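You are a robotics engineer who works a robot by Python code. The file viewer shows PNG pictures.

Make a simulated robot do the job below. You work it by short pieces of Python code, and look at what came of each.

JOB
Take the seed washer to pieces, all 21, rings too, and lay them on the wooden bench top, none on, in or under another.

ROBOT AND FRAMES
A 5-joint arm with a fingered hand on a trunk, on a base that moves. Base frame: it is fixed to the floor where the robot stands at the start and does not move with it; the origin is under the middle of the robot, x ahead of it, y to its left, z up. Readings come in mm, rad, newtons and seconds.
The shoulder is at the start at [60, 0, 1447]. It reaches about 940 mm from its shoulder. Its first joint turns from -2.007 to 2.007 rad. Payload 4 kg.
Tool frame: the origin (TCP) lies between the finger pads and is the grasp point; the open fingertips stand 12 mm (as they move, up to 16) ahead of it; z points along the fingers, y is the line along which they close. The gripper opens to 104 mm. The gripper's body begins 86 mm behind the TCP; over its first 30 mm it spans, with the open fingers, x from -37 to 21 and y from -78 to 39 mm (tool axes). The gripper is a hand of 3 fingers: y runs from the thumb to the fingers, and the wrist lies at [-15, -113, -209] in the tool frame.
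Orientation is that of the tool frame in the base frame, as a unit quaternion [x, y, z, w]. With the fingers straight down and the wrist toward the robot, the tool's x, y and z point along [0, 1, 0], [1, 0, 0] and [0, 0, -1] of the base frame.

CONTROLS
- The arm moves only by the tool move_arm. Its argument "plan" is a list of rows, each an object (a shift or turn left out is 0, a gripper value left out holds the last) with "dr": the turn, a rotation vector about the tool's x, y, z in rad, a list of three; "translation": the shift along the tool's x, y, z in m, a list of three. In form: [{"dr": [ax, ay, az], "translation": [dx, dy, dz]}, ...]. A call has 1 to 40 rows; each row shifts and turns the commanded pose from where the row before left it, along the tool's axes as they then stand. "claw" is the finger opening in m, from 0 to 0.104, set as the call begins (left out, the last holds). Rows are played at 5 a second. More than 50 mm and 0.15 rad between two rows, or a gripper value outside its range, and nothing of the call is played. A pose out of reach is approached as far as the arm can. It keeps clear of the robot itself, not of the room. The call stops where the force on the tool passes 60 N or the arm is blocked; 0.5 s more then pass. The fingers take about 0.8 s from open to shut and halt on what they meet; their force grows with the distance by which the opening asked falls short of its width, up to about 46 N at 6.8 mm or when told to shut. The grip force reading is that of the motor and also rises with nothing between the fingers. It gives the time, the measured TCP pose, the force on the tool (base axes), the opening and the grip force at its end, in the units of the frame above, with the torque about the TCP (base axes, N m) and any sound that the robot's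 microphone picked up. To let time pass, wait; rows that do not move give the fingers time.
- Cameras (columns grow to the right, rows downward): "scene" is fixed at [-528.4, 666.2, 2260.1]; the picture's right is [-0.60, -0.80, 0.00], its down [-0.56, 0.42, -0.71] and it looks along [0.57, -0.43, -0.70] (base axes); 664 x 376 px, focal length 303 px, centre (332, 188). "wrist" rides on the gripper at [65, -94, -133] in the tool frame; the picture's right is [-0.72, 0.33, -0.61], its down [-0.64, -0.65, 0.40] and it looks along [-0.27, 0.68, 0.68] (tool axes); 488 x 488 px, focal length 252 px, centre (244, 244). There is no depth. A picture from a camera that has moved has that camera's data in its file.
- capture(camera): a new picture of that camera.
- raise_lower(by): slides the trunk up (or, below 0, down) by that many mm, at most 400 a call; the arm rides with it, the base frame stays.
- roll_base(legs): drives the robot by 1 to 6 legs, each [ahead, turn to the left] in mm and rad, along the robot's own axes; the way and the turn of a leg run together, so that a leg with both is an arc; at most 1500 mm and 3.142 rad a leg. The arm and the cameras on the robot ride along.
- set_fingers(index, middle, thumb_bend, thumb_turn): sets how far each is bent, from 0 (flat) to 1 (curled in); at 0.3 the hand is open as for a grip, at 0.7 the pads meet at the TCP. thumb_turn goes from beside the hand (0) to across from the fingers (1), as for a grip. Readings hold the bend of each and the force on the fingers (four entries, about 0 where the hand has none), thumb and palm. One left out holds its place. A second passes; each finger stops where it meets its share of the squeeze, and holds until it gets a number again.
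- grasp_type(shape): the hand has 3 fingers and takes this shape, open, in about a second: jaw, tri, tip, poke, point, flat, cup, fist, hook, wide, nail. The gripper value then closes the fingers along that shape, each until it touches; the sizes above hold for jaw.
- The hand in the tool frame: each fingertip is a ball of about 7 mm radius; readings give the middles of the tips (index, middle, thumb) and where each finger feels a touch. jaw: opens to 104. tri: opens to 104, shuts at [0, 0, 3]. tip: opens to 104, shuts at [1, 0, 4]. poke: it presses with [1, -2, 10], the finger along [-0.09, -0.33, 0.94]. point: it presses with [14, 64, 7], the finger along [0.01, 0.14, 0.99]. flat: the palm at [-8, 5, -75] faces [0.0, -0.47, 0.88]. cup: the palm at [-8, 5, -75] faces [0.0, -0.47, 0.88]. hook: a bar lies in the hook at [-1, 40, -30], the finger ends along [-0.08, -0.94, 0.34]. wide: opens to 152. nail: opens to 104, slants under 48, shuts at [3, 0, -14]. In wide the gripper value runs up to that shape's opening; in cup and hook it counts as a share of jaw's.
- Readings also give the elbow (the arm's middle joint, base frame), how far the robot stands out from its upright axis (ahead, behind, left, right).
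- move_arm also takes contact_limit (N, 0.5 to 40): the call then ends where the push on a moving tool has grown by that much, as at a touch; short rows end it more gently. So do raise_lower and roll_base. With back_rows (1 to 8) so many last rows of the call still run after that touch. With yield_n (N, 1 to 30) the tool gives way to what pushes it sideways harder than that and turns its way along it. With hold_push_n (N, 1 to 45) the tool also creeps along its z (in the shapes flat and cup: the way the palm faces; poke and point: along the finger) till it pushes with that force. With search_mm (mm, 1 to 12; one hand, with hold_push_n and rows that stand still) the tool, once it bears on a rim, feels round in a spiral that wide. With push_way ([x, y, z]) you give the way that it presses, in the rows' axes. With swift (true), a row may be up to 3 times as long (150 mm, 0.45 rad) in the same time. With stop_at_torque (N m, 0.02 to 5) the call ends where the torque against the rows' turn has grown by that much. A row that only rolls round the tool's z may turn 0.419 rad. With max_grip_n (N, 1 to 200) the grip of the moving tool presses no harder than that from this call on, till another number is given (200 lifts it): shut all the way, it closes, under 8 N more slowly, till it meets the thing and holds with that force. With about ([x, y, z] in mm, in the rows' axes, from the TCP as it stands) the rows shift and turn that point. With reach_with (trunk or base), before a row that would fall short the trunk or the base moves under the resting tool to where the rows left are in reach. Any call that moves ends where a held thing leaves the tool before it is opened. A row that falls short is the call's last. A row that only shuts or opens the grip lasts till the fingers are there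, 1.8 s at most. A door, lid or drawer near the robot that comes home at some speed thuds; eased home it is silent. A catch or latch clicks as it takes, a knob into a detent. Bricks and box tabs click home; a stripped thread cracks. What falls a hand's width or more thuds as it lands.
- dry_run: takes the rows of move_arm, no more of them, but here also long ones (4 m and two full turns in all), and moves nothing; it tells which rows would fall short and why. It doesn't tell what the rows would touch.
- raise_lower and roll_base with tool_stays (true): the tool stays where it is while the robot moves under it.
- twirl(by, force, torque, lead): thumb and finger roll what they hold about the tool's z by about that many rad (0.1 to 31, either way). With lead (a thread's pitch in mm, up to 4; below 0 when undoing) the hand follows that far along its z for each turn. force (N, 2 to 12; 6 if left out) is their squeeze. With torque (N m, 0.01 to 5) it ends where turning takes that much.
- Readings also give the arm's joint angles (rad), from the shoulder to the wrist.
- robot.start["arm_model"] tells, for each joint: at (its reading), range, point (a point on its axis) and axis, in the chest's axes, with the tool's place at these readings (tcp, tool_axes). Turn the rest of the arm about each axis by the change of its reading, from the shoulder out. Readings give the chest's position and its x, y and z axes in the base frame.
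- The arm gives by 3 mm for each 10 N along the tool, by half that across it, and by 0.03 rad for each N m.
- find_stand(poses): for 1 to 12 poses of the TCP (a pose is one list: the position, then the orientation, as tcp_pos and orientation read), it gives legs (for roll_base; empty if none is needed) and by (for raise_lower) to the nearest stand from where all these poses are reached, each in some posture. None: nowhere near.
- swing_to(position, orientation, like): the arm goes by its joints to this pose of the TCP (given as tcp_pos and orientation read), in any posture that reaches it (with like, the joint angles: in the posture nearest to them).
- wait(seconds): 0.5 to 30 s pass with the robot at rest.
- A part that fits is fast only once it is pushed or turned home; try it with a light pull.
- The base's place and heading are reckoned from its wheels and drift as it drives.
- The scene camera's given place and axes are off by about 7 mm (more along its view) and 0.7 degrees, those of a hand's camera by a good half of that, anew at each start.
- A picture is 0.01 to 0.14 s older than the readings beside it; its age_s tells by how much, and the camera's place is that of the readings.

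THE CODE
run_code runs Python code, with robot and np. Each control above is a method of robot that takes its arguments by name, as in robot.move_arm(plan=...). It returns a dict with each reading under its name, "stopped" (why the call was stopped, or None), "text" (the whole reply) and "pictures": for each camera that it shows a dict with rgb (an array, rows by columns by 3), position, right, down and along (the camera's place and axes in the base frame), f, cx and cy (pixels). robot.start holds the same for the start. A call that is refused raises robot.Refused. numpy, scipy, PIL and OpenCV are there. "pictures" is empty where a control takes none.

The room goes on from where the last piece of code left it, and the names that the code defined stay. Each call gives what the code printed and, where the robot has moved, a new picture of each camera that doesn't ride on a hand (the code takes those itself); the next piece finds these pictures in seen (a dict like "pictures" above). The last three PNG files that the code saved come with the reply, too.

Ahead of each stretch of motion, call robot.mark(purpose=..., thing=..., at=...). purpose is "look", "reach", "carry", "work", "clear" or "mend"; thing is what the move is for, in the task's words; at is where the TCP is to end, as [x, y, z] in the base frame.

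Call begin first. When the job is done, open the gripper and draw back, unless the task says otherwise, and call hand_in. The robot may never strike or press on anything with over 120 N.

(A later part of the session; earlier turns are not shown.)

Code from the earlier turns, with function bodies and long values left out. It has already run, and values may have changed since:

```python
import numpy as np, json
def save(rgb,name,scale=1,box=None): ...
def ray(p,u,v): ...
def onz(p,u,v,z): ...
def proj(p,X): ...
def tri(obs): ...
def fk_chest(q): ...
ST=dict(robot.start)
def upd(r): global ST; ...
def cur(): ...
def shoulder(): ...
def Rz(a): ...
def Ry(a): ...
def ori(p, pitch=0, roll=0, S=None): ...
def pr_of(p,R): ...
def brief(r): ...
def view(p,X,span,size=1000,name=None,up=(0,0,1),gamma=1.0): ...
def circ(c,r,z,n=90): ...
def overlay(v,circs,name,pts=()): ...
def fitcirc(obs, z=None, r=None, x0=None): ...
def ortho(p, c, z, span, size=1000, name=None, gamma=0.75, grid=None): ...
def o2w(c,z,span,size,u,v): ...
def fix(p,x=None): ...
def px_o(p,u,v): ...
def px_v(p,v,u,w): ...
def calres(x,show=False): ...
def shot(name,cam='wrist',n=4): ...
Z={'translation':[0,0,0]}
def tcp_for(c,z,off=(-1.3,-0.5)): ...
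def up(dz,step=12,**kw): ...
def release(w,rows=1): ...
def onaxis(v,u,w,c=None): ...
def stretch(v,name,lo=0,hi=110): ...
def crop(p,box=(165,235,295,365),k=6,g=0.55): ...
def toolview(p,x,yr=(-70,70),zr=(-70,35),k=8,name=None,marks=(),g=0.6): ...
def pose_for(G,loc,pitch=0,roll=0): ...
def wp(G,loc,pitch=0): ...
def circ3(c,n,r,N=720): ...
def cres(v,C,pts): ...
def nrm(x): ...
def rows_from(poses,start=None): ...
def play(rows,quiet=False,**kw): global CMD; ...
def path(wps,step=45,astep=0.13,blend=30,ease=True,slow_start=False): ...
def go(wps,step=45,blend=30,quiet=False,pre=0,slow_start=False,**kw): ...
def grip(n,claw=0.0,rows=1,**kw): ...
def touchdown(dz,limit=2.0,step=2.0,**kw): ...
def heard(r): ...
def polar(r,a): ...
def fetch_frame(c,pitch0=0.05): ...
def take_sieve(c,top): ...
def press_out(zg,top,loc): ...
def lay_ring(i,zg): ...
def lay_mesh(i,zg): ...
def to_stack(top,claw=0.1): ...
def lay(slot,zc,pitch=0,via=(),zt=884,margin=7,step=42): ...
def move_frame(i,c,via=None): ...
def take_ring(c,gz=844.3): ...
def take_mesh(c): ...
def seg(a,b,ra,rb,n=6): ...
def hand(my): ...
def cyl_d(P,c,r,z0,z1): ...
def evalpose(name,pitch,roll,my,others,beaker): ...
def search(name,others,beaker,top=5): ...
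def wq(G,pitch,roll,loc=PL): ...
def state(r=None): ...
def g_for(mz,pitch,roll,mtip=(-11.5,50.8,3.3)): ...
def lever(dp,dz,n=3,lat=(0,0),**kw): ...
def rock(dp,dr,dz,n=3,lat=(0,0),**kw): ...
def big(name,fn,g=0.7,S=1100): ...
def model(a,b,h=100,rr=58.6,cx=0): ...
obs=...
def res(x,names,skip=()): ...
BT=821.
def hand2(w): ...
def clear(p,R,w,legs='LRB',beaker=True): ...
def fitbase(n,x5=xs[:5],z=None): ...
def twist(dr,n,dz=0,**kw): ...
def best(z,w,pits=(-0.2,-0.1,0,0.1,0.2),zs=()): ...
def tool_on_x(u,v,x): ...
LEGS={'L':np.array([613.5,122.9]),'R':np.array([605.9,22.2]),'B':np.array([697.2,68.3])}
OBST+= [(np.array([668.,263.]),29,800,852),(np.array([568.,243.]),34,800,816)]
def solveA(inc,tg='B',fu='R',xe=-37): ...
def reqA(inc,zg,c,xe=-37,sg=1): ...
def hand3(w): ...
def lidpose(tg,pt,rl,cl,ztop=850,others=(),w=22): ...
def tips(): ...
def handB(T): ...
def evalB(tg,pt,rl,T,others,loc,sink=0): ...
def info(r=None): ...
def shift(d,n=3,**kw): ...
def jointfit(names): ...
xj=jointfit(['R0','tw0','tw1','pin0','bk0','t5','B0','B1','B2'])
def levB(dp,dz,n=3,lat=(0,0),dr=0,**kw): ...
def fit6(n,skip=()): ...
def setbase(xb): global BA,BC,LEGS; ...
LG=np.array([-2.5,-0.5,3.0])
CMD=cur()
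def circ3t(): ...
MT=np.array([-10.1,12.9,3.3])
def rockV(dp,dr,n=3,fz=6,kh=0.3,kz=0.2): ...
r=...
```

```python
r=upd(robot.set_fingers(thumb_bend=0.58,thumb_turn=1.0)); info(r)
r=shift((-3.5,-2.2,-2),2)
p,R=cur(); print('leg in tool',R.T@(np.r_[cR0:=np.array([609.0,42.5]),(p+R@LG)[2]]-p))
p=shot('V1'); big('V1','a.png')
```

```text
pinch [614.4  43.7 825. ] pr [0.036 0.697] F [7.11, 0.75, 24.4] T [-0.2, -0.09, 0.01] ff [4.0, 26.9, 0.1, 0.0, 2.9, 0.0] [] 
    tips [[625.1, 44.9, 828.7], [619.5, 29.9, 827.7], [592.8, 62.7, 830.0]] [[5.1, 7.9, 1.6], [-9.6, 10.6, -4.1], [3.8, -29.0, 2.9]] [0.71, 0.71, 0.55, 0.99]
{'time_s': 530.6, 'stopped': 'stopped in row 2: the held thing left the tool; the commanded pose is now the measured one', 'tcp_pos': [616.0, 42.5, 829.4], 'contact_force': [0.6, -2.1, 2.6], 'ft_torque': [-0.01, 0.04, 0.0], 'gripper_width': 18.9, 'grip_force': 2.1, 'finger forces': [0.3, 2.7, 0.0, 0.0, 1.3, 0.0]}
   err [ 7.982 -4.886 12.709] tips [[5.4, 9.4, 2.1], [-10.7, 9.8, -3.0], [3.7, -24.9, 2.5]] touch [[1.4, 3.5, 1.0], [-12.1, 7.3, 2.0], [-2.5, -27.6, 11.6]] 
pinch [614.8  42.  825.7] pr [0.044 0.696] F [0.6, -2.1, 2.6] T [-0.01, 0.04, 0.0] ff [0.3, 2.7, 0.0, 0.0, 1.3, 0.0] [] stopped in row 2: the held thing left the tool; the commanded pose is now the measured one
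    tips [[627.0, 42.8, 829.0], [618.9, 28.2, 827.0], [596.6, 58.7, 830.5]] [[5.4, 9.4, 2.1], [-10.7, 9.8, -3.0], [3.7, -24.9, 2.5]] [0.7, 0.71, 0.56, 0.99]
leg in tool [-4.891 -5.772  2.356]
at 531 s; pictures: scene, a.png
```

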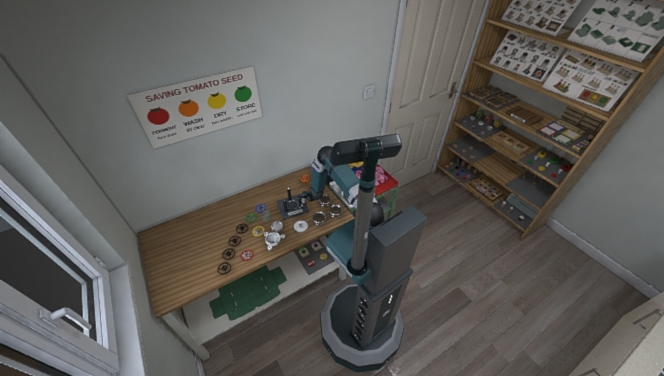

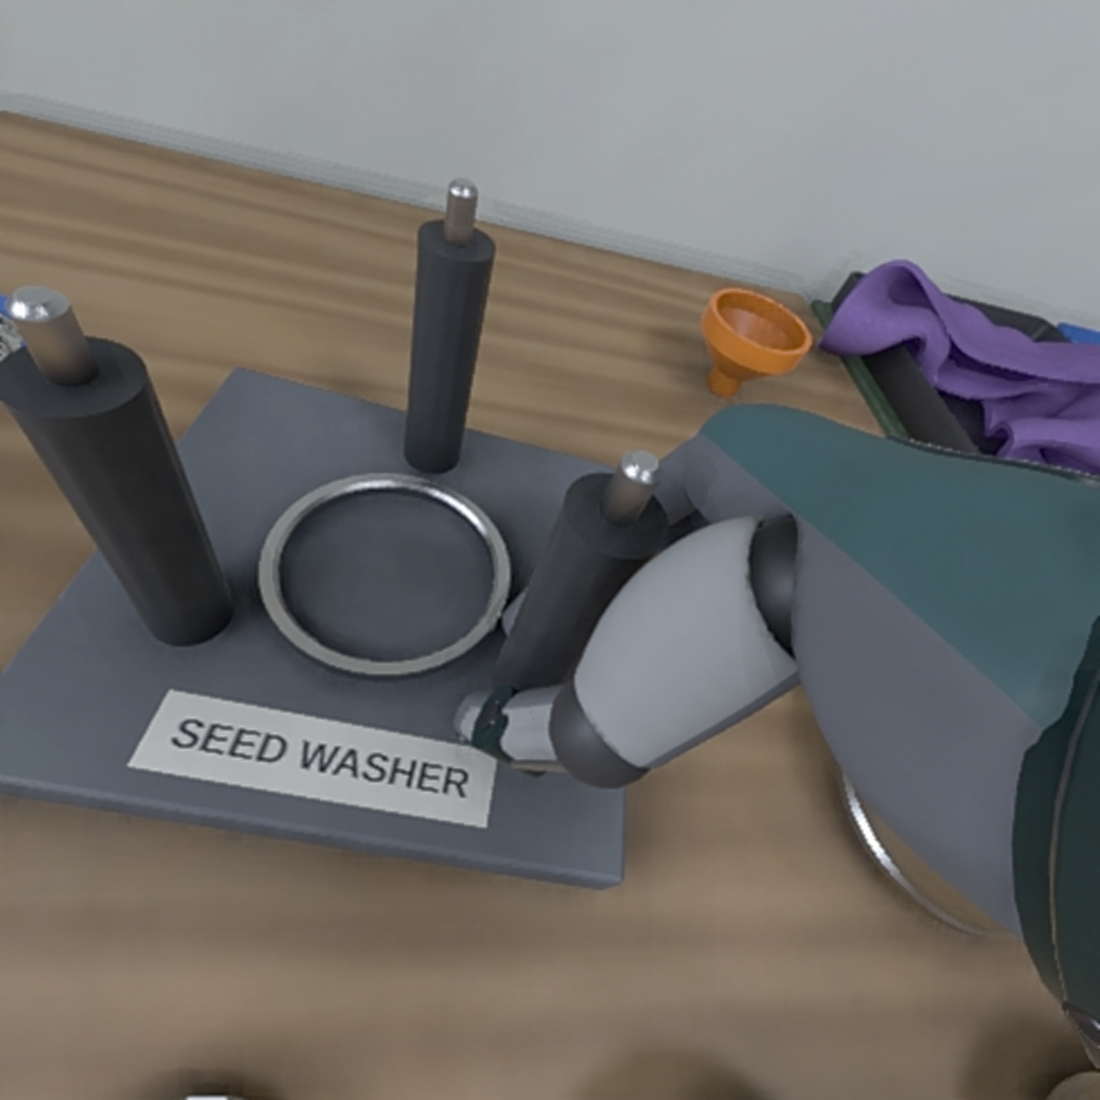

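```python
obs['V1']=dict(FR=(622,879),BL=(237,368),pL=(40,301),pR=(640,464),pB=(462,187))
xb=fitbase('V1',xj[:5]); setbase(xb)
NP=np.array([0,-0.47,0.883]); SP=np.array([0,0.883,0.47]); P0=np.array([-8,5,-75.])
def handH():
    S=[];tag=[]
    def add(L,t): S.extend(L); tag.extend([t]*len(L))
    for x,t in ((9,'i'),(-14,'m')):
        add(seg((x,38,-76),(x,66,-40),12,9.5),t); add(seg((x,66,-40),(x,48,-18),9.5,8.5),t); add(seg((x,48,-18),(x,30,-11),8.5,7),t)
    add(seg((8,-38,-88),(40,-25,-65),21,15),'th'); add(seg((40,-25,-65),(50,0,-35),14,8),'th')
    for x in (-23,-8,7): add(seg((x,26,-80),(x,-55,-122),14,15,10),'palm')
    add(seg((-15,-62,-142),(-15,-113,-209),34,42,6),'wrist'); add([np.array([-15,-113,-209,52.])],'wj')
    add([np.array([65,-94,-133,24.])],'cam')
    return np.array(S),np.array(tag)
def evalH(tg,pt,rl,loc,others):
    S,tag=handH(); p,R=pose_for(np.r_[LEGS[tg],860],loc,pt,rl); P=p+S[:,:3]@R.T; rad=S[:,3]
    m=tag=='palm'; i=np.where(m)[0][(P[m,2]-rad[m]).argmin()]; dz=BT+4-(P[i,2]-rad[i]); P[:,2]+=dz
    o={n:(cyl_d(P,LEGS[n],10,BT,904.5)-rad).min() for n in others}
    for t in ('palm','th','i','m'): o[t]=(cyl_d(P[tag==t],LEGS[tg],10,BT,904.5)-rad[tag==t]).min()
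    o['ob']=[round(float((cyl_d(P,*q)-rad).min())) for q in OBST[3:6]+OBST[-1:]]
    o['low']=[round(float((P[:,2]-rad)[tag==t].min())) for t in ('m','wrist','wj')]
    print(pt,rl,'zg',round(860+dz,1),'ful',(P[i,:2]-LEGS[tg]).round(),'up',(R.T@[0,0,1]).round(2),'n.up',round(NP@R.T@[0,0,1],2),'wrist',P[tag=='wj'][0].round(),{k:np.round(v).tolist() for k,v in o.items()})
LH=np.array([-2.5,10,-54.])
print((LH-P0)@NP,(LH-P0)@SP)
for pt in (0.75,0.68,0.6):
    for rl in (1.57,1.68,1.8,1.95): evalH('L',pt,rl,LH,'RB')
```

```text
[648.305  84.502 820.382  -0.264] [-2.7 -2.3  1.  -1.1 -1.7  1.5  2.5  0.2  1.1  0.1]
FL [594.674 183.747 820.382]
FR [552.002  25.75  820.382]
BL [744.607 143.254 820.382]
BR [701.935 -14.744 820.382]
pL [633.298 139.567 918.461]
pR [607.617  44.478 918.461]
pB [702.809  69.781 918.461]
{'L': array([633.298, 139.567]), 'R': array([607.617,  44.478]), 'B': array([702.809,  69.781])} [647.908  84.609] -0.2637859326282489
16.193 14.285
0.75 1.57 zg 857.2 ful [ -7. -31.] up [ 0.98 -0.1  -0.14] n.up -0.07 wrist [441.  96. 879.] {'R': 42.0, 'B': 29.0, 'palm': 6.0, 'th': -0.0, 'i': 14.0, 'm': 14.0, 'ob': [13, 5, 103, 69], 'low': [828, 831, 827]}
0.75 1.68 zg 860.2 ful [ -8. -29.] up [ 0.98 -0.19 -0.07] n.up 0.02 wrist [441.  97. 883.] {'R': 44.0, 'B': 28.0, 'palm': 6.0, 'th': -3.0, 'i': 15.0, 'm': 12.0, 'ob': [16, 8, 102, 73], 'low': [828, 834, 831]}
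0.75 1.8 zg 863.1 ful [ -9. -26.] up [ 0.96 -0.28 -0.  ] n.up 0.13 wrist [441.  98. 887.] {'R': 43.0, 'B': 28.0, 'palm': 4.0, 'th': -1.0, 'i': 15.0, 'm': 10.0, 'ob': [19, 12, 102, 78], 'low': [827, 838, 835]}
0.75 1.95 zg 866.2 ful [-11. -22.] up [ 0.91 -0.4   0.08] n.up 0.26 wrist [441.  99. 891.] {'R': 42.0, 'B': 28.0, 'palm': 1.0, 'th': 1.0, 'i': 15.0, 'm': 7.0, 'ob': [23, 16, 101, 77], 'low': [825, 842, 839]}
0.68 1.57 zg 856.2 ful [ -8. -31.] up [ 0.97 -0.15 -0.19] n.up -0.1 wrist [443.  97. 892.] {'R': 42.0, 'B': 29.0, 'palm': 6.0, 'th': -1.0, 'i': 14.0, 'm': 14.0, 'ob': [22, 13, 104, 70], 'low': [824, 838, 840]}
0.68 1.68 zg 859.1 ful [-10. -29.] up [ 0.96 -0.23 -0.13] n.up -0.01 wrist [443.  97. 896.] {'R': 44.0, 'B': 28.0, 'palm': 7.0, 'th': -4.0, 'i': 15.0, 'm': 12.0, 'ob': [26, 16, 103, 75], 'low': [824, 841, 844]}
0.68 1.8 zg 861.9 ful [-11. -27.] up [ 0.94 -0.32 -0.06] n.up 0.1 wrist [443.  98. 899.] {'R': 43.0, 'B': 28.0, 'palm': 5.0, 'th': -2.0, 'i': 15.0, 'm': 11.0, 'ob': [29, 20, 103, 79], 'low': [823, 845, 847]}
0.68 1.95 zg 865.0 ful [-13. -23.] up [ 0.9  -0.43  0.02] n.up 0.22 wrist [443.  99. 903.] {'R': 42.0, 'B': 28.0, 'palm': 2.0, 'th': 1.0, 'i': 15.0, 'm': 8.0, 'ob': [33, 24, 103, 79], 'low': [821, 849, 851]}
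0.6 1.57 zg 854.8 ful [-10. -32.] up [ 0.95 -0.19 -0.26] n.up -0.14 wrist [446.  97. 906.] {'R': 41.0, 'B': 29.0, 'palm': 5.0, 'th': -1.0, 'i': 14.0, 'm': 14.0, 'ob': [34, 20, 105, 72], 'low': [819, 845, 854]}
0.6 1.68 zg 857.7 ful [-11. -30.] up [ 0.94 -0.27 -0.19] n.up -0.04 wrist [446.  98. 910.] {'R': 43.0, 'B': 28.0, 'palm': 6.0, 'th': -5.0, 'i': 15.0, 'm': 13.0, 'ob': [37, 24, 105, 76], 'low': [819, 849, 858]}
0.6 1.8 zg 860.5 ful [-13. -27.] up [ 0.92 -0.36 -0.13] n.up 0.06 wrist [446.  99. 913.] {'R': 43.0, 'B': 28.0, 'palm': 6.0, 'th': -4.0, 'i': 15.0, 'm': 11.0, 'ob': [41, 27, 105, 81], 'low': [818, 852, 861]}
0.6 1.95 zg 863.5 ful [-15. -23.] up [ 0.88 -0.47 -0.04] n.up 0.18 wrist [447. 100. 917.] {'R': 43.0, 'B': 28.0, 'palm': 3.0, 'th': -2.0, 'i': 15.0, 'm': 7.0, 'ob': [45, 31, 105, 80], 'low': [817, 856, 865]}
at 531 s; pictures: none, as the robot has not moved
```

```python
robot.mark(purpose='reach',thing='left leg, whole-hand grasp',at=[660,165,965])
CMD=cur(); G=CMD[0]+CMD[1]@LG
r=play(rows_from([(CMD[0]+[-1,0,2],CMD[1]),(CMD[0]+[-3,0.5,6],CMD[1])]),claw=0.05,max_grip_n=20,quiet=True); info(r)
cL=LEGS['L']
r=go([wq((610,43,935),0.1,0.75,LG),wq(np.r_[cL+[-5,-25],985],0.55,1.4,LH),wq(np.r_[cL,975],0.72,1.68,LH)],step=40,blend=25,quiet=True); info(r); print(r['joint angles'])
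r=upd(robot.grasp_type(shape='hook')); r=upd(robot.wait(seconds=0.5)); info(r)
p=shot('H0',n=6); big('H0','a.png')
ps=shot('H0s','scene',8); view(ps,(560,100,920),520,1000,'b.png',gamma=0.7)
```

```text
pinch [611.1  44.4 831.7] pr [0.043 0.699] F [-1.3, 0.6, 3.5] T [-0.04, -0.03, -0.01] ff [0.0, 3.9, 0.0, 0.0, 0.0, 0.0] [] 
    tips [[639.5, 35.6, 831.8], [629.8, 24.5, 828.7], [583.9, 63.7, 836.0]] [[4.5, 28.4, 3.6], [-10.1, 25.8, 0.7], [1.1, -33.9, 2.7]] [0.53, 0.57, 0.55, 1.0]
pinch [661.4 192.4 970.5] pr [0.719 1.684] F [-1.2, 0.3, -0.3] T [0.02, 0.02, 0.01] ff [0.0, 0.0, 0.0, 0.0, 0.0, 0.0] [] 
    tips [[688.0, 172.3, 972.5], [683.9, 173.9, 954.8], [637.5, 212.2, 979.6]] [[6.6, 31.6, 3.7], [-11.6, 31.2, 4.1], [-0.2, -32.8, 2.6]] [0.51, 0.5, 0.5, 1.0]
[-0.251, 1.11, 0.0, 1.929, 0.0, -1.262, 1.684]
pinch [661.6 192.5 970.3] pr [0.719 1.684] F [0.06, -0.04, -0.16] T [-0.05, -0.01, -0.01] ff [0.1, 0.0, 0.0, 0.0, 0.0, 0.1] [] 
    tips [[677.1, 155.7, 975.7], [679.0, 158.5, 955.7], [683.6, 124.2, 1014.0]] [[8.4, 33.0, -16.5], [-10.8, 36.9, -11.2], [48.9, 49.5, -40.7]] [0.59, 0.52, 0.75, 0.14]
at 537 s; pictures: scene, a.png, b.png
```

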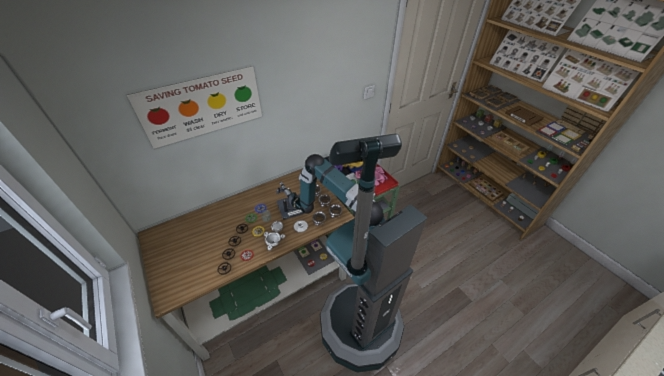

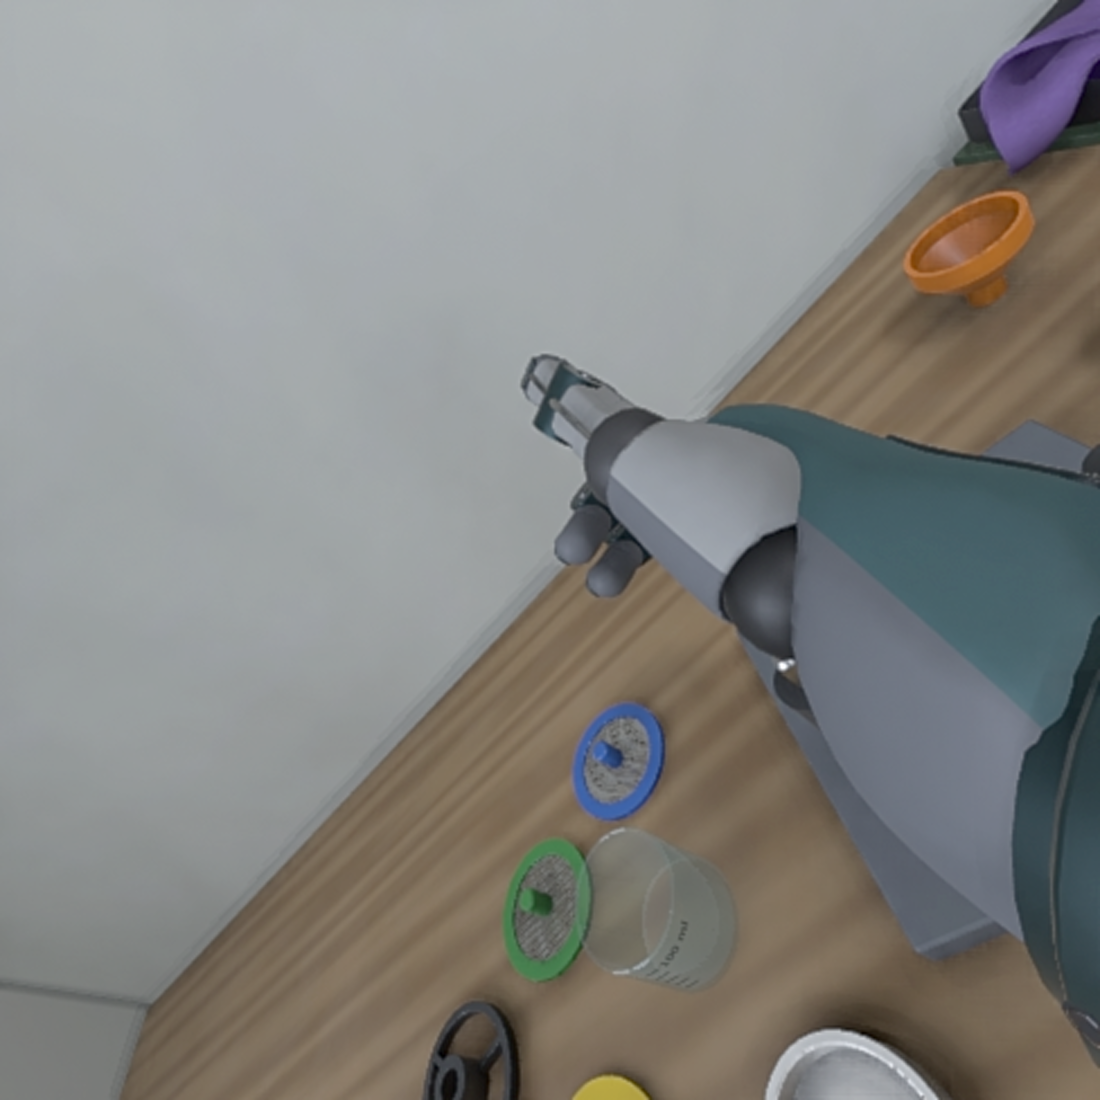

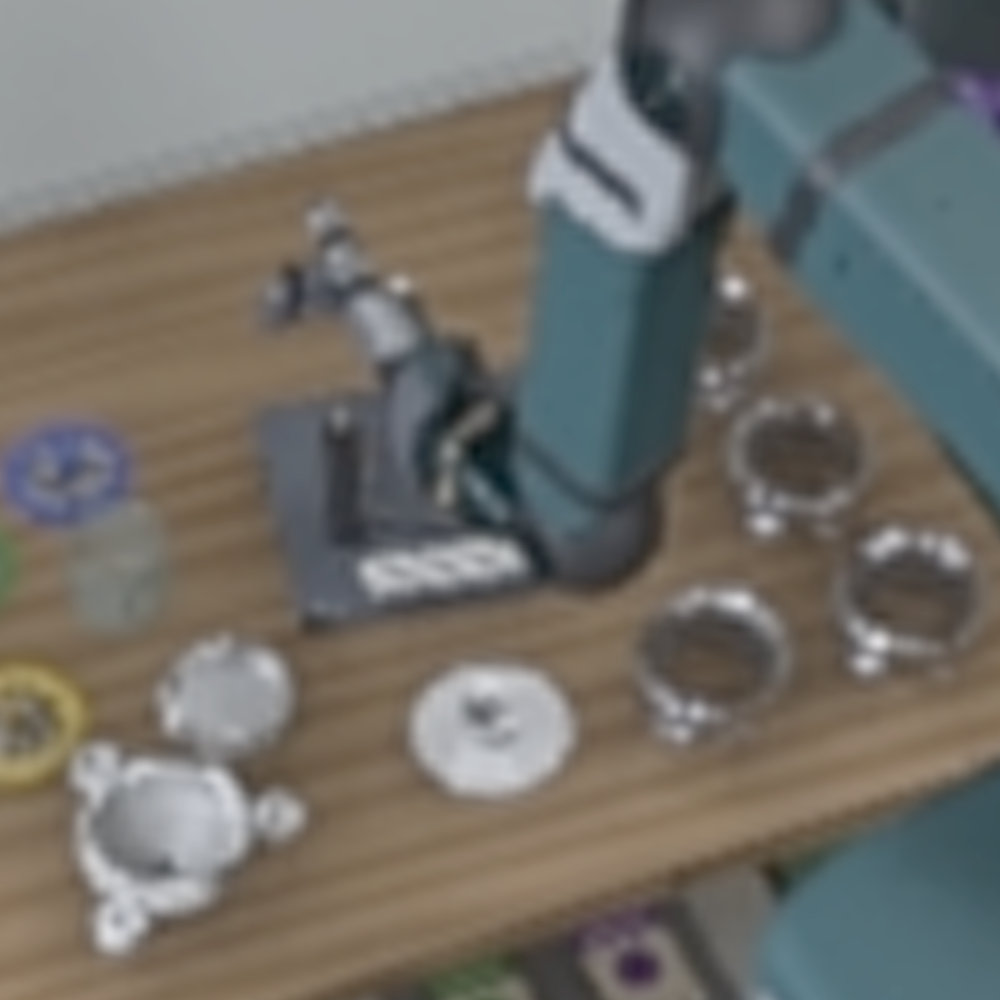

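```python
r=upd(robot.set_fingers(index=0.5,middle=0.5,thumb_bend=0.45,thumb_turn=1.0)); info(r)
for i in range(3):
    if r['bend'][3]>0.95: break
    r=upd(robot.wait(seconds=0.5)); info(r)
LQ=LH
CMD=cur()
pq=pose_for(np.r_[cL,895],LH,0.72,1.68); p0=CMD[0]
r=play(rows_from([(p0+(pq[0]-p0)*f,pq[1]) for f in np.linspace(0,1,11)[1:]]),contact_limit=4,quiet=True); info(r)
p=shot('H1',n=6); big('H1','a.png')
```

```text
pinch [661.6 192.5 970.3] pr [0.719 1.684] F [0.2, 0.01, 0.09] T [0.02, 0.04, 0.01] ff [0.0, 0.0, 0.1, 0.0, 0.0, 0.0] [] 
    tips [[668.8, 172.9, 975.9], [679.1, 172.7, 955.8], [672.2, 142.3, 1038.9]] [[5.7, 16.0, -8.3], [-11.5, 28.1, -0.1], [69.5, 24.4, -36.1]] [0.71, 0.56, 0.88, 0.16]
pinch [661.6 192.5 970.3] pr [0.719 1.684] F [-0.16, -0.15, -0.16] T [0.0, 0.0, 0.01] ff [0.0, 0.1, 0.0, 0.0, 0.1, 0.1] [] 
    tips [[673.8, 175.2, 975.0], [684.5, 171.6, 954.9], [661.5, 152.9, 1051.6]] [[5.8, 18.5, -3.3], [-11.1, 33.0, 2.5], [78.9, 7.0, -35.8]] [0.67, 0.51, 0.75, 0.18]
pinch [661.6 192.5 970.3] pr [0.719 1.684] F [0.3, 0.05, 0.02] T [0.01, 0.01, -0.01] ff [0.1, 0.0, 0.1, 0.0, 0.1, 0.0] [] 
    tips [[679.8, 173.7, 974.3], [685.8, 172.7, 955.1], [647.9, 163.9, 1062.1]] [[6.6, 24.1, -0.7], [-10.7, 33.2, 4.1], [85.4, -12.2, -36.7]] [0.6, 0.5, 0.41, 0.21]
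pinch [661.6 192.4 970.3] pr [0.719 1.684] F [0.03, 0.32, -0.15] T [0.02, -0.01, 0.02] ff [0.0, 0.0, 0.0, 0.0, 0.0, 0.0] [] 
    tips [[686.4, 172.5, 971.5], [685.8, 172.6, 955.1], [635.9, 172.0, 1068.5]] [[5.4, 30.3, 2.8], [-10.7, 33.2, 4.1], [88.4, -27.8, -38.4]] [0.53, 0.5, 0.4, 0.26]
pinch [632.5 138.8 893.8] pr [0.718 1.685] F [-0.2, 0.4, -0.5] T [-0.04, -0.01, 0.0] ff [0.0, 0.0, 0.0, 0.0, 0.0, 0.0] [] 
    tips [[687.9, 169.4, 892.1], [684.2, 169.9, 875.3], [630.4, 215.4, 900.8]] [[6.5, 32.7, 4.4], [-10.7, 33.2, 4.1], [-0.7, -41.1, 3.4]] [0.5, 0.5, 0.46, 0.99]
at 543 s; pictures: scene, a.png
```

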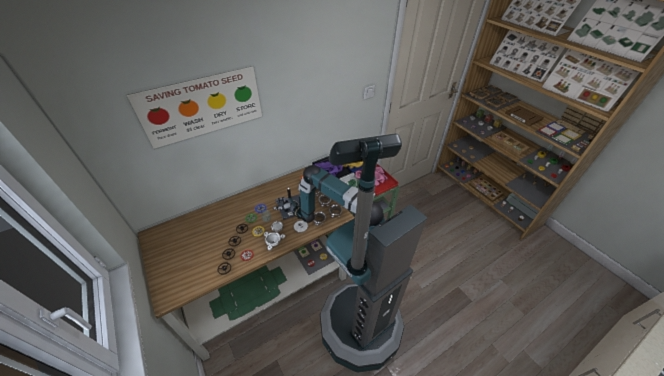

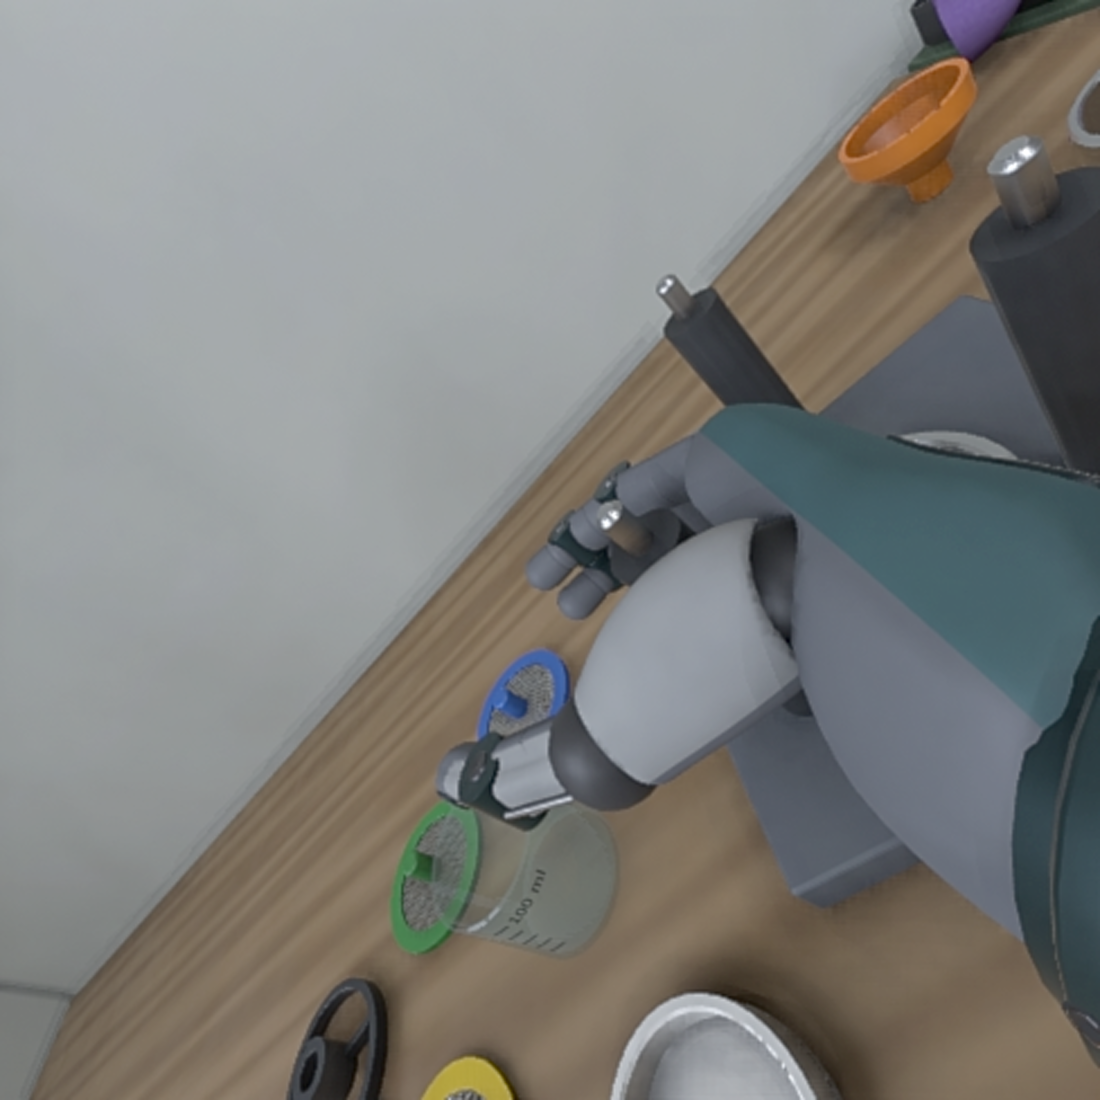

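```python
def contact(r=None):
    r=r or ST; p,R=cur(); F=np.array(r.get('mean force',r['contact_force'])); T=np.array(r['ft_torque'])*1000
    c=p+np.cross(F,T)/(F@F); u=F/np.linalg.norm(F); c=c+u*(BT+2-c[2])/u[2]
    return c.round(1),(R.T@(c-p)).round(1)
r=touchdown(46,limit=7,step=3.0,quiet=True); info(r)
r=upd(robot.wait(seconds=0.5)); info(r); print(contact(),r.get('touch'))
p=shot('H2',n=6); big('H2','a.png')
ps=shot('H2s','scene',8); view(ps,(540,100,860),420,1000,'b.png',gamma=0.7)
```

```text
pinch [632.8 138.5 850.3] pr [0.721 1.679] F [-0.9, 1.9, 4.0] T [-0.24, -0.01, -0.04] ff [0.0, 4.3, 0.0, 0.0, 0.1, 0.0] [] 
    tips [[688.2, 169.1, 848.6], [683.3, 170.5, 832.4], [630.6, 215.1, 857.0]] [[6.5, 32.7, 4.4], [-10.5, 31.5, 4.0], [-0.7, -41.1, 3.4]] [0.5, 0.51, 0.46, 0.99]
pinch [633.2 138.7 852.1] pr [0.722 1.672] F [-0.18, 2.54, 5.8] T [-0.34, -0.05, -0.02] ff [0.0, 5.8, 0.1, 0.0, 0.1, 0.0] [] 
    tips [[688.6, 169.2, 850.4], [684.7, 168.9, 832.6], [631.0, 215.3, 858.3]] [[6.5, 32.7, 4.4], [-11.7, 33.5, 3.5], [-0.7, -41.1, 3.4]] [0.5, 0.49, 0.46, 0.99]
(array([667.4, 115.6, 823. ]), array([-22.3,  56. , -47.5])) [None, [-18.9, 50.2, -48.1], None]
at 548 s; pictures: scene, a.png, b.png
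```

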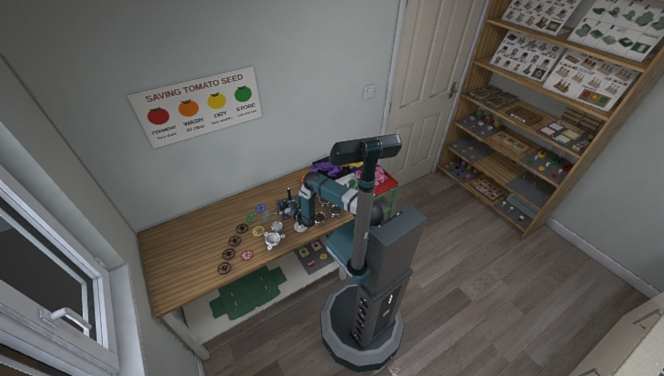

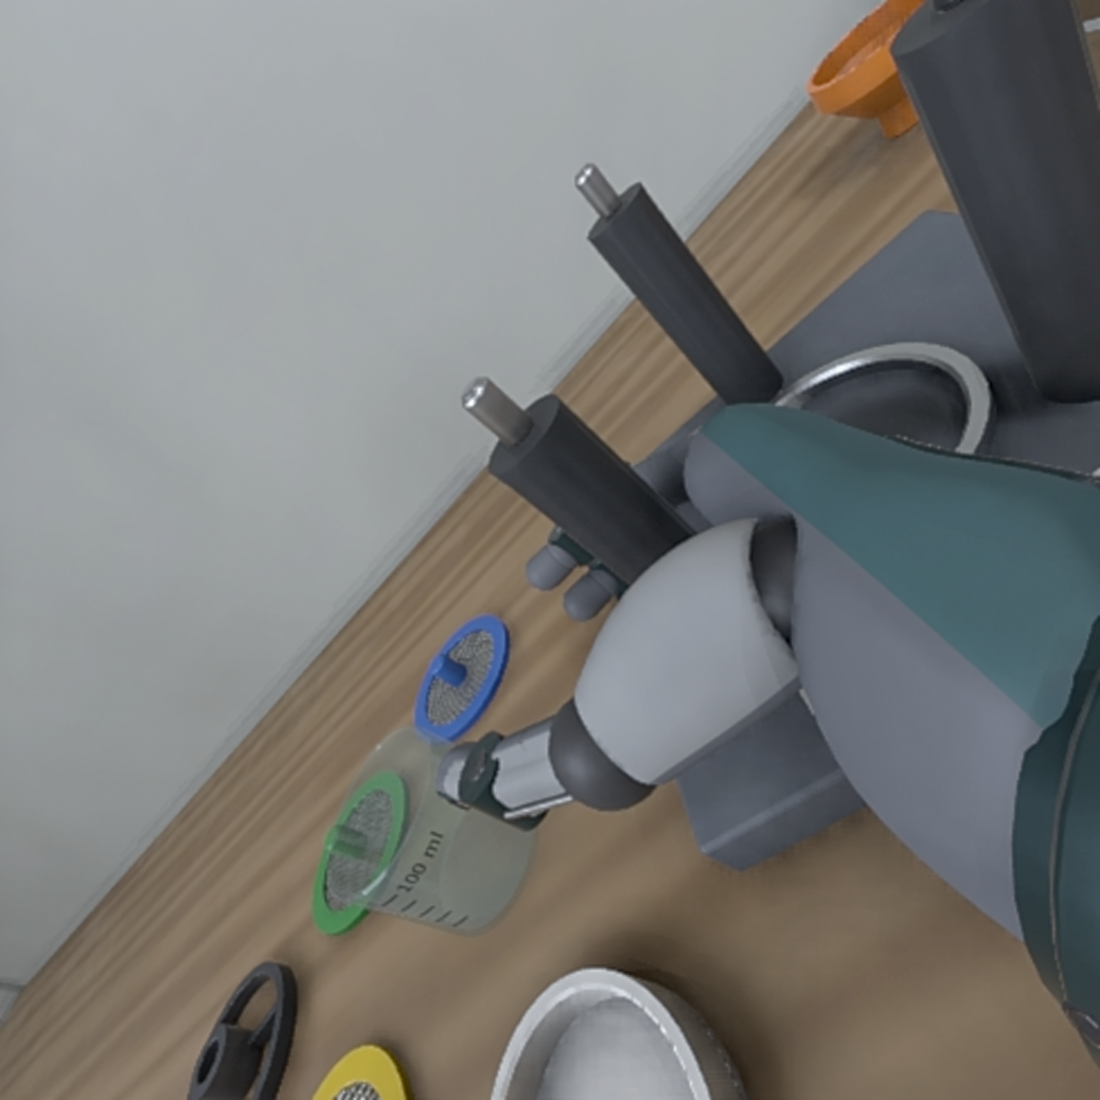

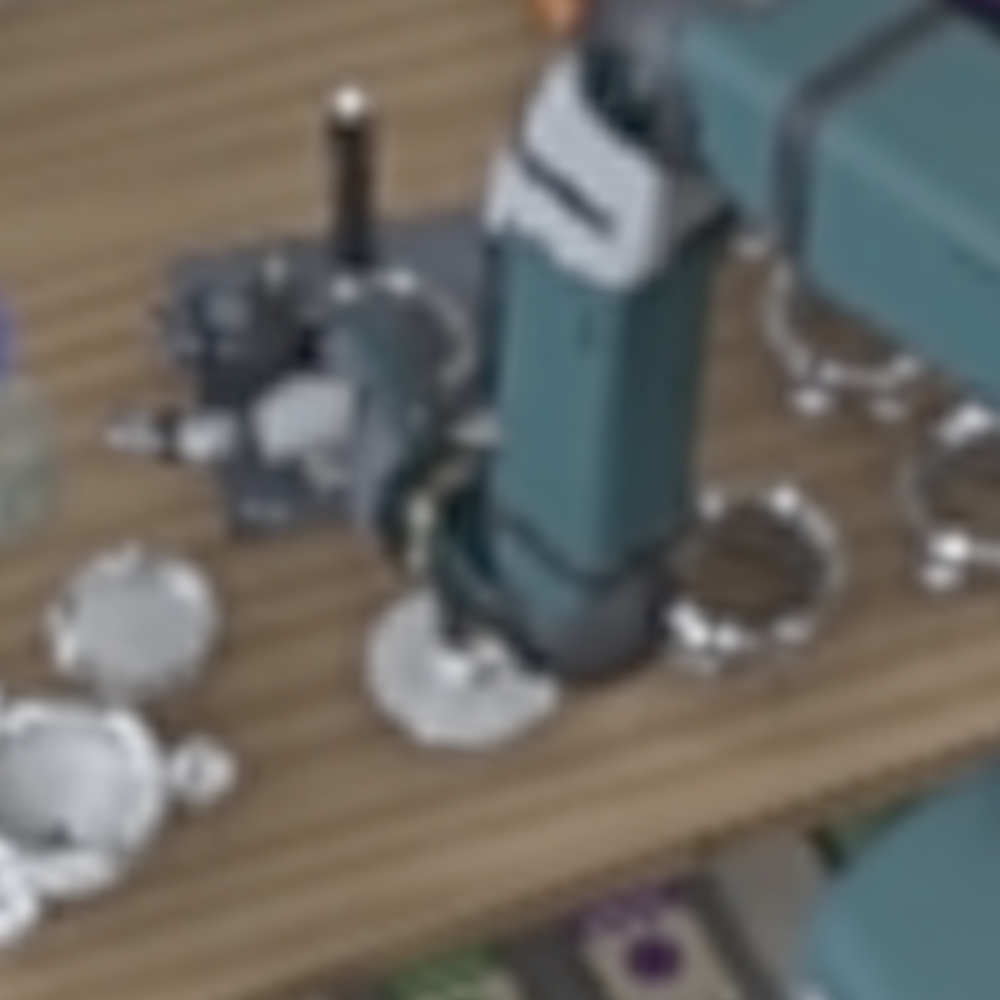

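```python
robot.mark(purpose='work',thing='left leg, pulled out of the base',at=[661,192,850])
r=shift((0,0,4),2)
r=upd(robot.set_fingers(index=1.0,middle=1.0)); info(r)
for i in range(2):
    r=upd(robot.wait(seconds=0.5)); info(r); print(r.get('touch'),r['grip_force'])
p=shot('H3',n=6); big('H3','a.png')
```

```text
pinch [633.9 139.2 852.6] pr [0.718 1.678] F [-0.3, 0.1, 0.0] T [-0.01, -0.01, -0.03] ff [0.0, 0.0, 0.0, 0.0, 0.0, 0.0] [] 
    tips [[689.3, 169.8, 850.8], [684.8, 170.5, 833.9], [631.7, 215.8, 859.2]] [[6.5, 32.7, 4.4], [-11.0, 32.4, 3.8], [-0.7, -41.1, 3.4]] [0.5, 0.5, 0.46, 0.99]
pinch [633.8 139.4 852.4] pr [0.718 1.679] F [-0.3, -0.16, 0.08] T [0.0, 0.0, 0.03] ff [0.3, 0.0, 0.0, 0.0, 0.0, 0.0] [] 
    tips [[653.9, 183.8, 859.0], [650.4, 181.5, 843.3], [632.0, 214.9, 859.6]] [[6.0, -4.2, -7.7], [-9.9, -2.1, -10.1], [0.0, -40.2, 2.7]] [0.76, 0.76, 0.51, 1.0]
pinch [635.5 140.5 853.7] pr [0.719 1.681] F [3.83, -3.63, 0.27] T [0.01, 0.06, 0.46] ff [8.0, 1.6, 0.0, 0.1, 0.1, 0.1] [] 
    tips [[638.4, 184.5, 862.0], [633.0, 179.3, 848.1], [633.6, 215.9, 861.0]] [[3.8, -17.1, -18.8], [-10.7, -15.0, -24.8], [0.0, -40.2, 2.7]] [0.82, 0.84, 0.55, 1.0]
[[7.7, 18.1, -54.2], [-11.1, 22.0, -53.3], None] 4.9
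pinch [633.8 144.6 853.6] pr [0.722 1.679] F [5.91, -3.83, -1.15] T [0.07, -0.06, 0.29] ff [1.4, 3.8, 0.0, 0.0, 0.1, 0.0] [] 
    tips [[624.8, 182.9, 866.2], [613.3, 172.9, 851.0], [631.4, 220.0, 860.8]] [[5.8, -23.2, -30.9], [-11.1, -22.5, -44.3], [0.0, -40.2, 2.7]] [0.88, 0.93, 0.39, 1.0]
[[5.9, 14.1, -52.9], [-10.8, 17.9, -53.0], None] 2.6
at 551 s; pictures: scene, a.png
```

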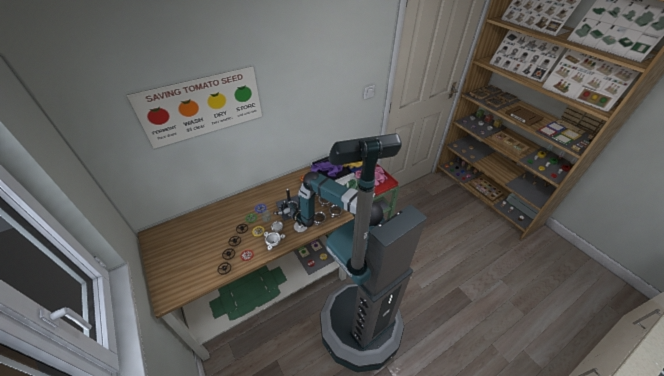

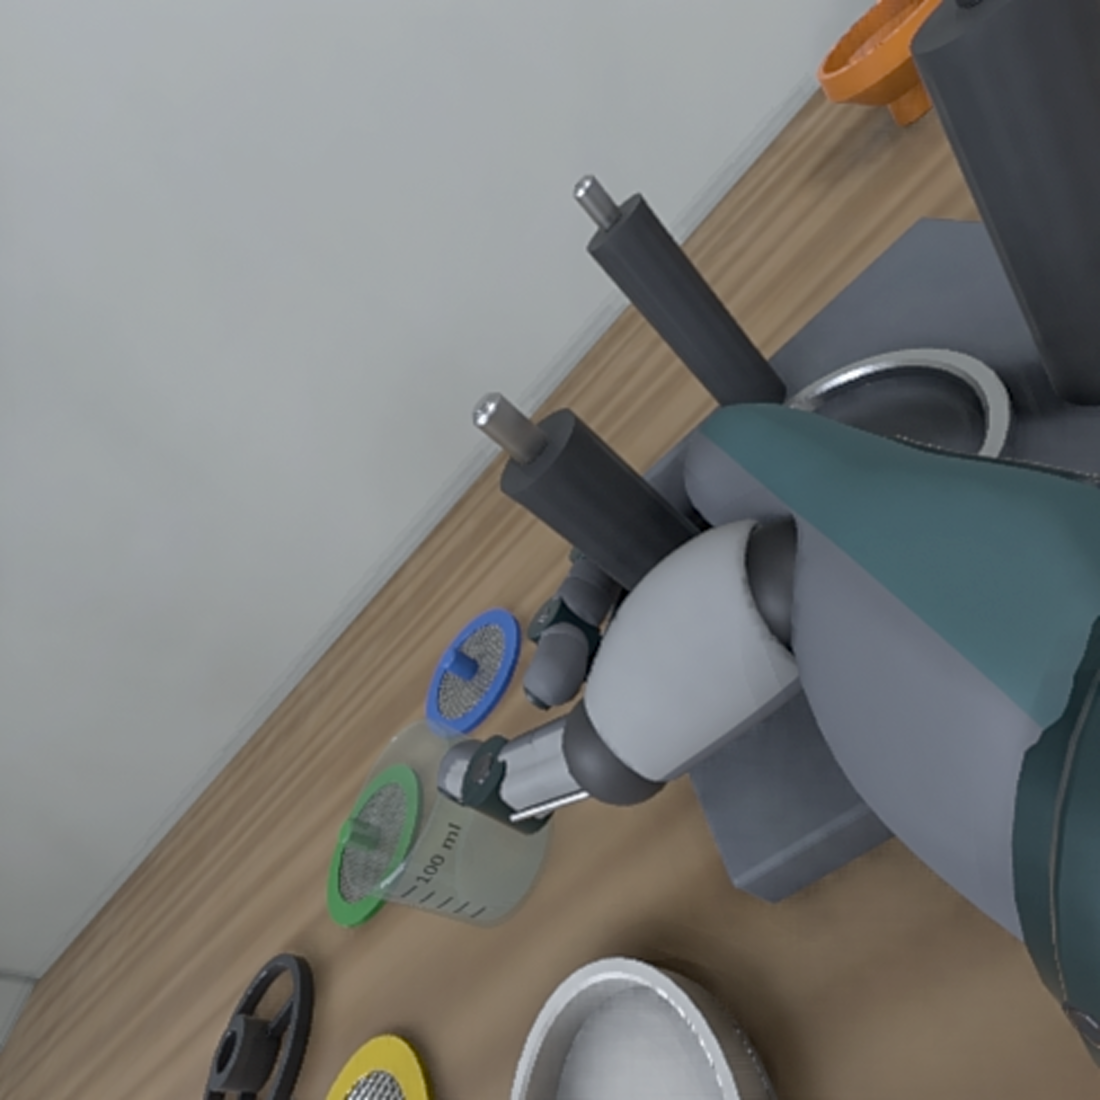

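```python
for i in range(2):
    r=upd(robot.wait(seconds=0.7)); info(r); print(r.get('touch'),r['grip_force'])
p=shot('H4',n=6); big('H4','a.png')
```

```text
pinch [634.8 141.  853.4] pr [0.719 1.681] F [2.47, 0.72, -0.47] T [0.03, -0.02, 0.12] ff [2.3, 0.0, 0.0, 0.1, 0.0, 0.0] [] 
    tips [[621.1, 176.1, 870.2], [618.0, 166.7, 849.6], [632.9, 216.4, 860.7]] [[8.8, -25.8, -36.9], [-11.4, -17.9, -44.1], [0.0, -40.2, 2.7]] [0.91, 0.93, 0.4, 1.0]
[[6.1, 10.7, -50.1], None, None] 1.1
pinch [634.6 141.2 853. ] pr [0.719 1.681] F [3.89, -0.42, -0.84] T [0.09, 0.02, 0.27] ff [5.9, 0.1, 0.0, 0.0, 0.1, 0.1] [] 
    tips [[617.6, 171.7, 873.6], [617.8, 166.9, 849.2], [632.7, 216.6, 860.3]] [[12.0, -26.2, -42.9], [-11.4, -17.9, -44.1], [0.0, -40.2, 2.7]] [0.93, 0.93, 0.4, 1.0]
[[6.1, 9.9, -49.5], None, None] 3.2
at 553 s; pictures: scene, a.png
```

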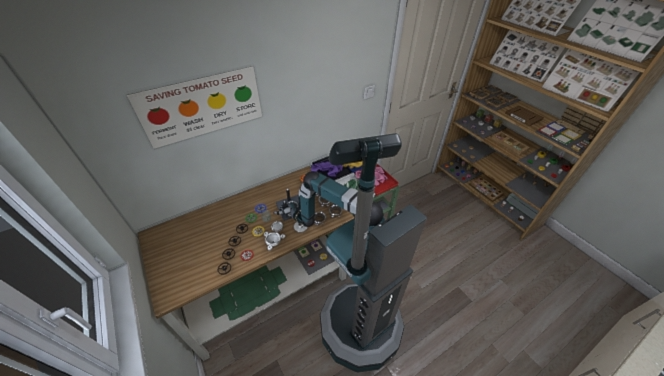

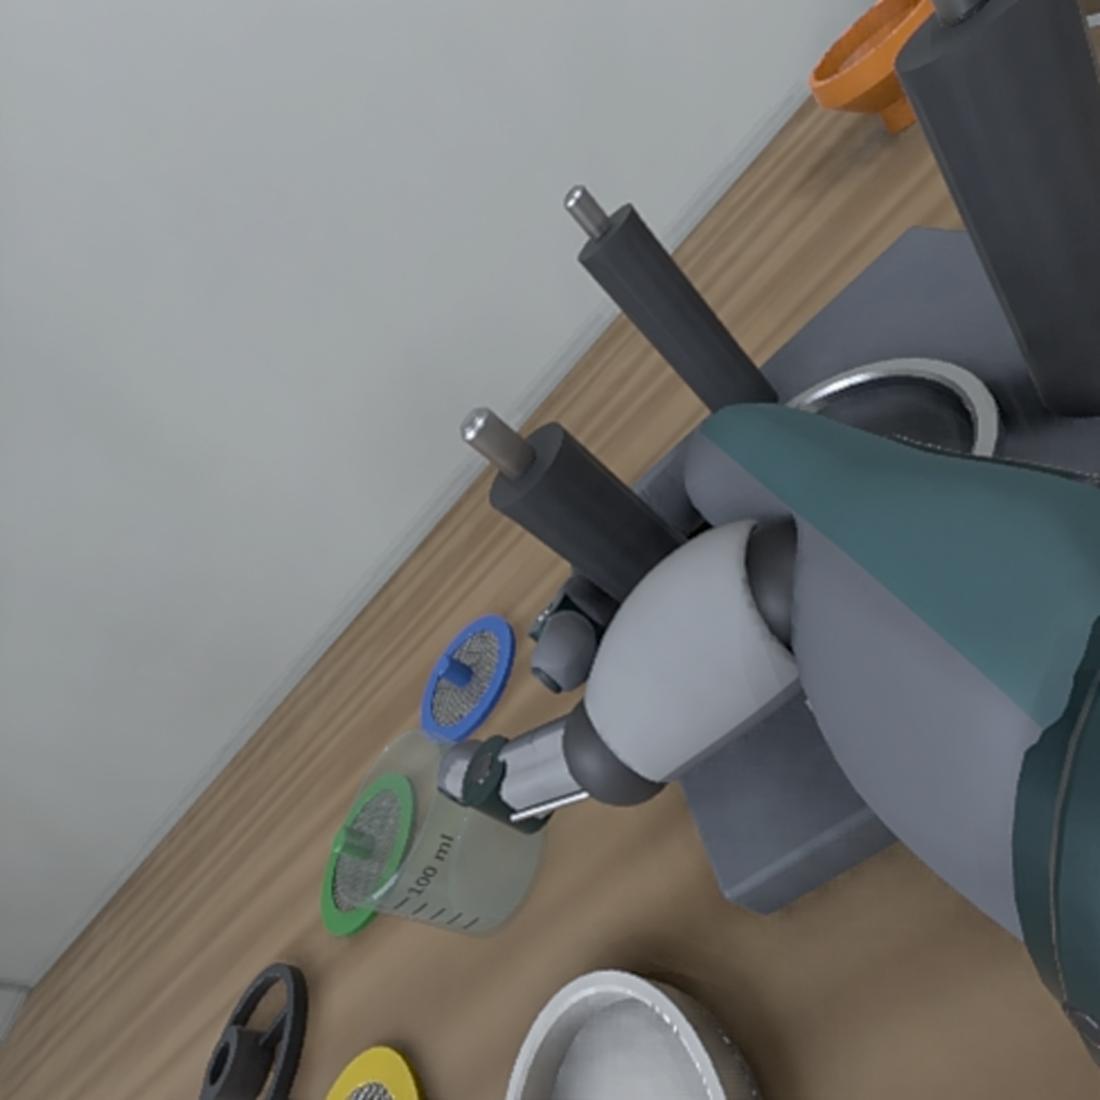

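```python
r=play([Z],max_grip_n=200,quiet=True); info(r)
r=upd(robot.set_fingers(index=1.0,middle=1.0,thumb_bend=0.15)); info(r)
for i in range(2):
    r=upd(robot.wait(seconds=0.7)); info(r); print(r.get('touch'),r['grip_force'])
p=shot('H5',n=6); big('H5','a.png')
```

```text
pinch [634.1 141.6 853.9] pr [0.719 1.682] F [5.64, -3.78, -2.11] T [0.11, 0.02, 0.34] ff [6.5, 0.1, 0.0, 0.0, 0.1, 0.0] [] 
    tips [[613.5, 168.2, 875.0], [617.2, 167.2, 850.2], [631.9, 216.9, 861.4]] [[11.9, -26.6, -48.0], [-11.4, -17.9, -44.1], [0.0, -40.2, 2.7]] [0.95, 0.93, 0.4, 1.0]
pinch [634.5 134.2 853.4] pr [0.717 1.679] F [-1.43, 5.04, 0.17] T [-0.05, -0.01, -0.57] ff [0.0, 27.1, 0.0, 0.1, 0.0, 0.1] [] 
    tips [[625.6, 158.0, 865.0], [619.0, 142.7, 850.7], [607.0, 225.0, 869.2]] [[5.4, -14.1, -42.5], [-9.1, -6.4, -57.0], [1.5, -71.5, -3.1]] [0.92, 1.0, 0.16, 0.99]
pinch [635.4 137.3 853.7] pr [0.722 1.681] F [0.98, 0.98, 0.21] T [-0.12, -0.06, 0.48] ff [0.1, 20.3, 0.0, 0.0, 0.0, 0.1] [] 
    tips [[626.3, 160.9, 865.3], [618.0, 145.0, 849.6], [607.3, 227.9, 869.6]] [[5.4, -14.1, -42.5], [-10.8, -7.0, -58.5], [1.5, -71.5, -3.1]] [0.92, 1.0, 0.16, 0.99]
[None, [-10.8, 20.5, -55.4], None] 9.9
pinch [633.7 142.4 854.5] pr [0.72  1.677] F [3.13, -3.84, 1.05] T [-0.1, 0.02, 0.06] ff [0.1, 7.9, 0.0, 0.0, 0.0, 0.1] [] 
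    tips [[624.4, 166.0, 866.0], [614.2, 150.1, 848.2], [604.8, 232.8, 870.0]] [[5.4, -14.1, -42.5], [-13.4, -8.2, -59.4], [1.5, -71.5, -3.1]] [0.92, 1.0, 0.16, 0.99]
[None, [-11.6, 19.5, -56.8], None] 3.7
at 556 s; pictures: scene, a.png
```

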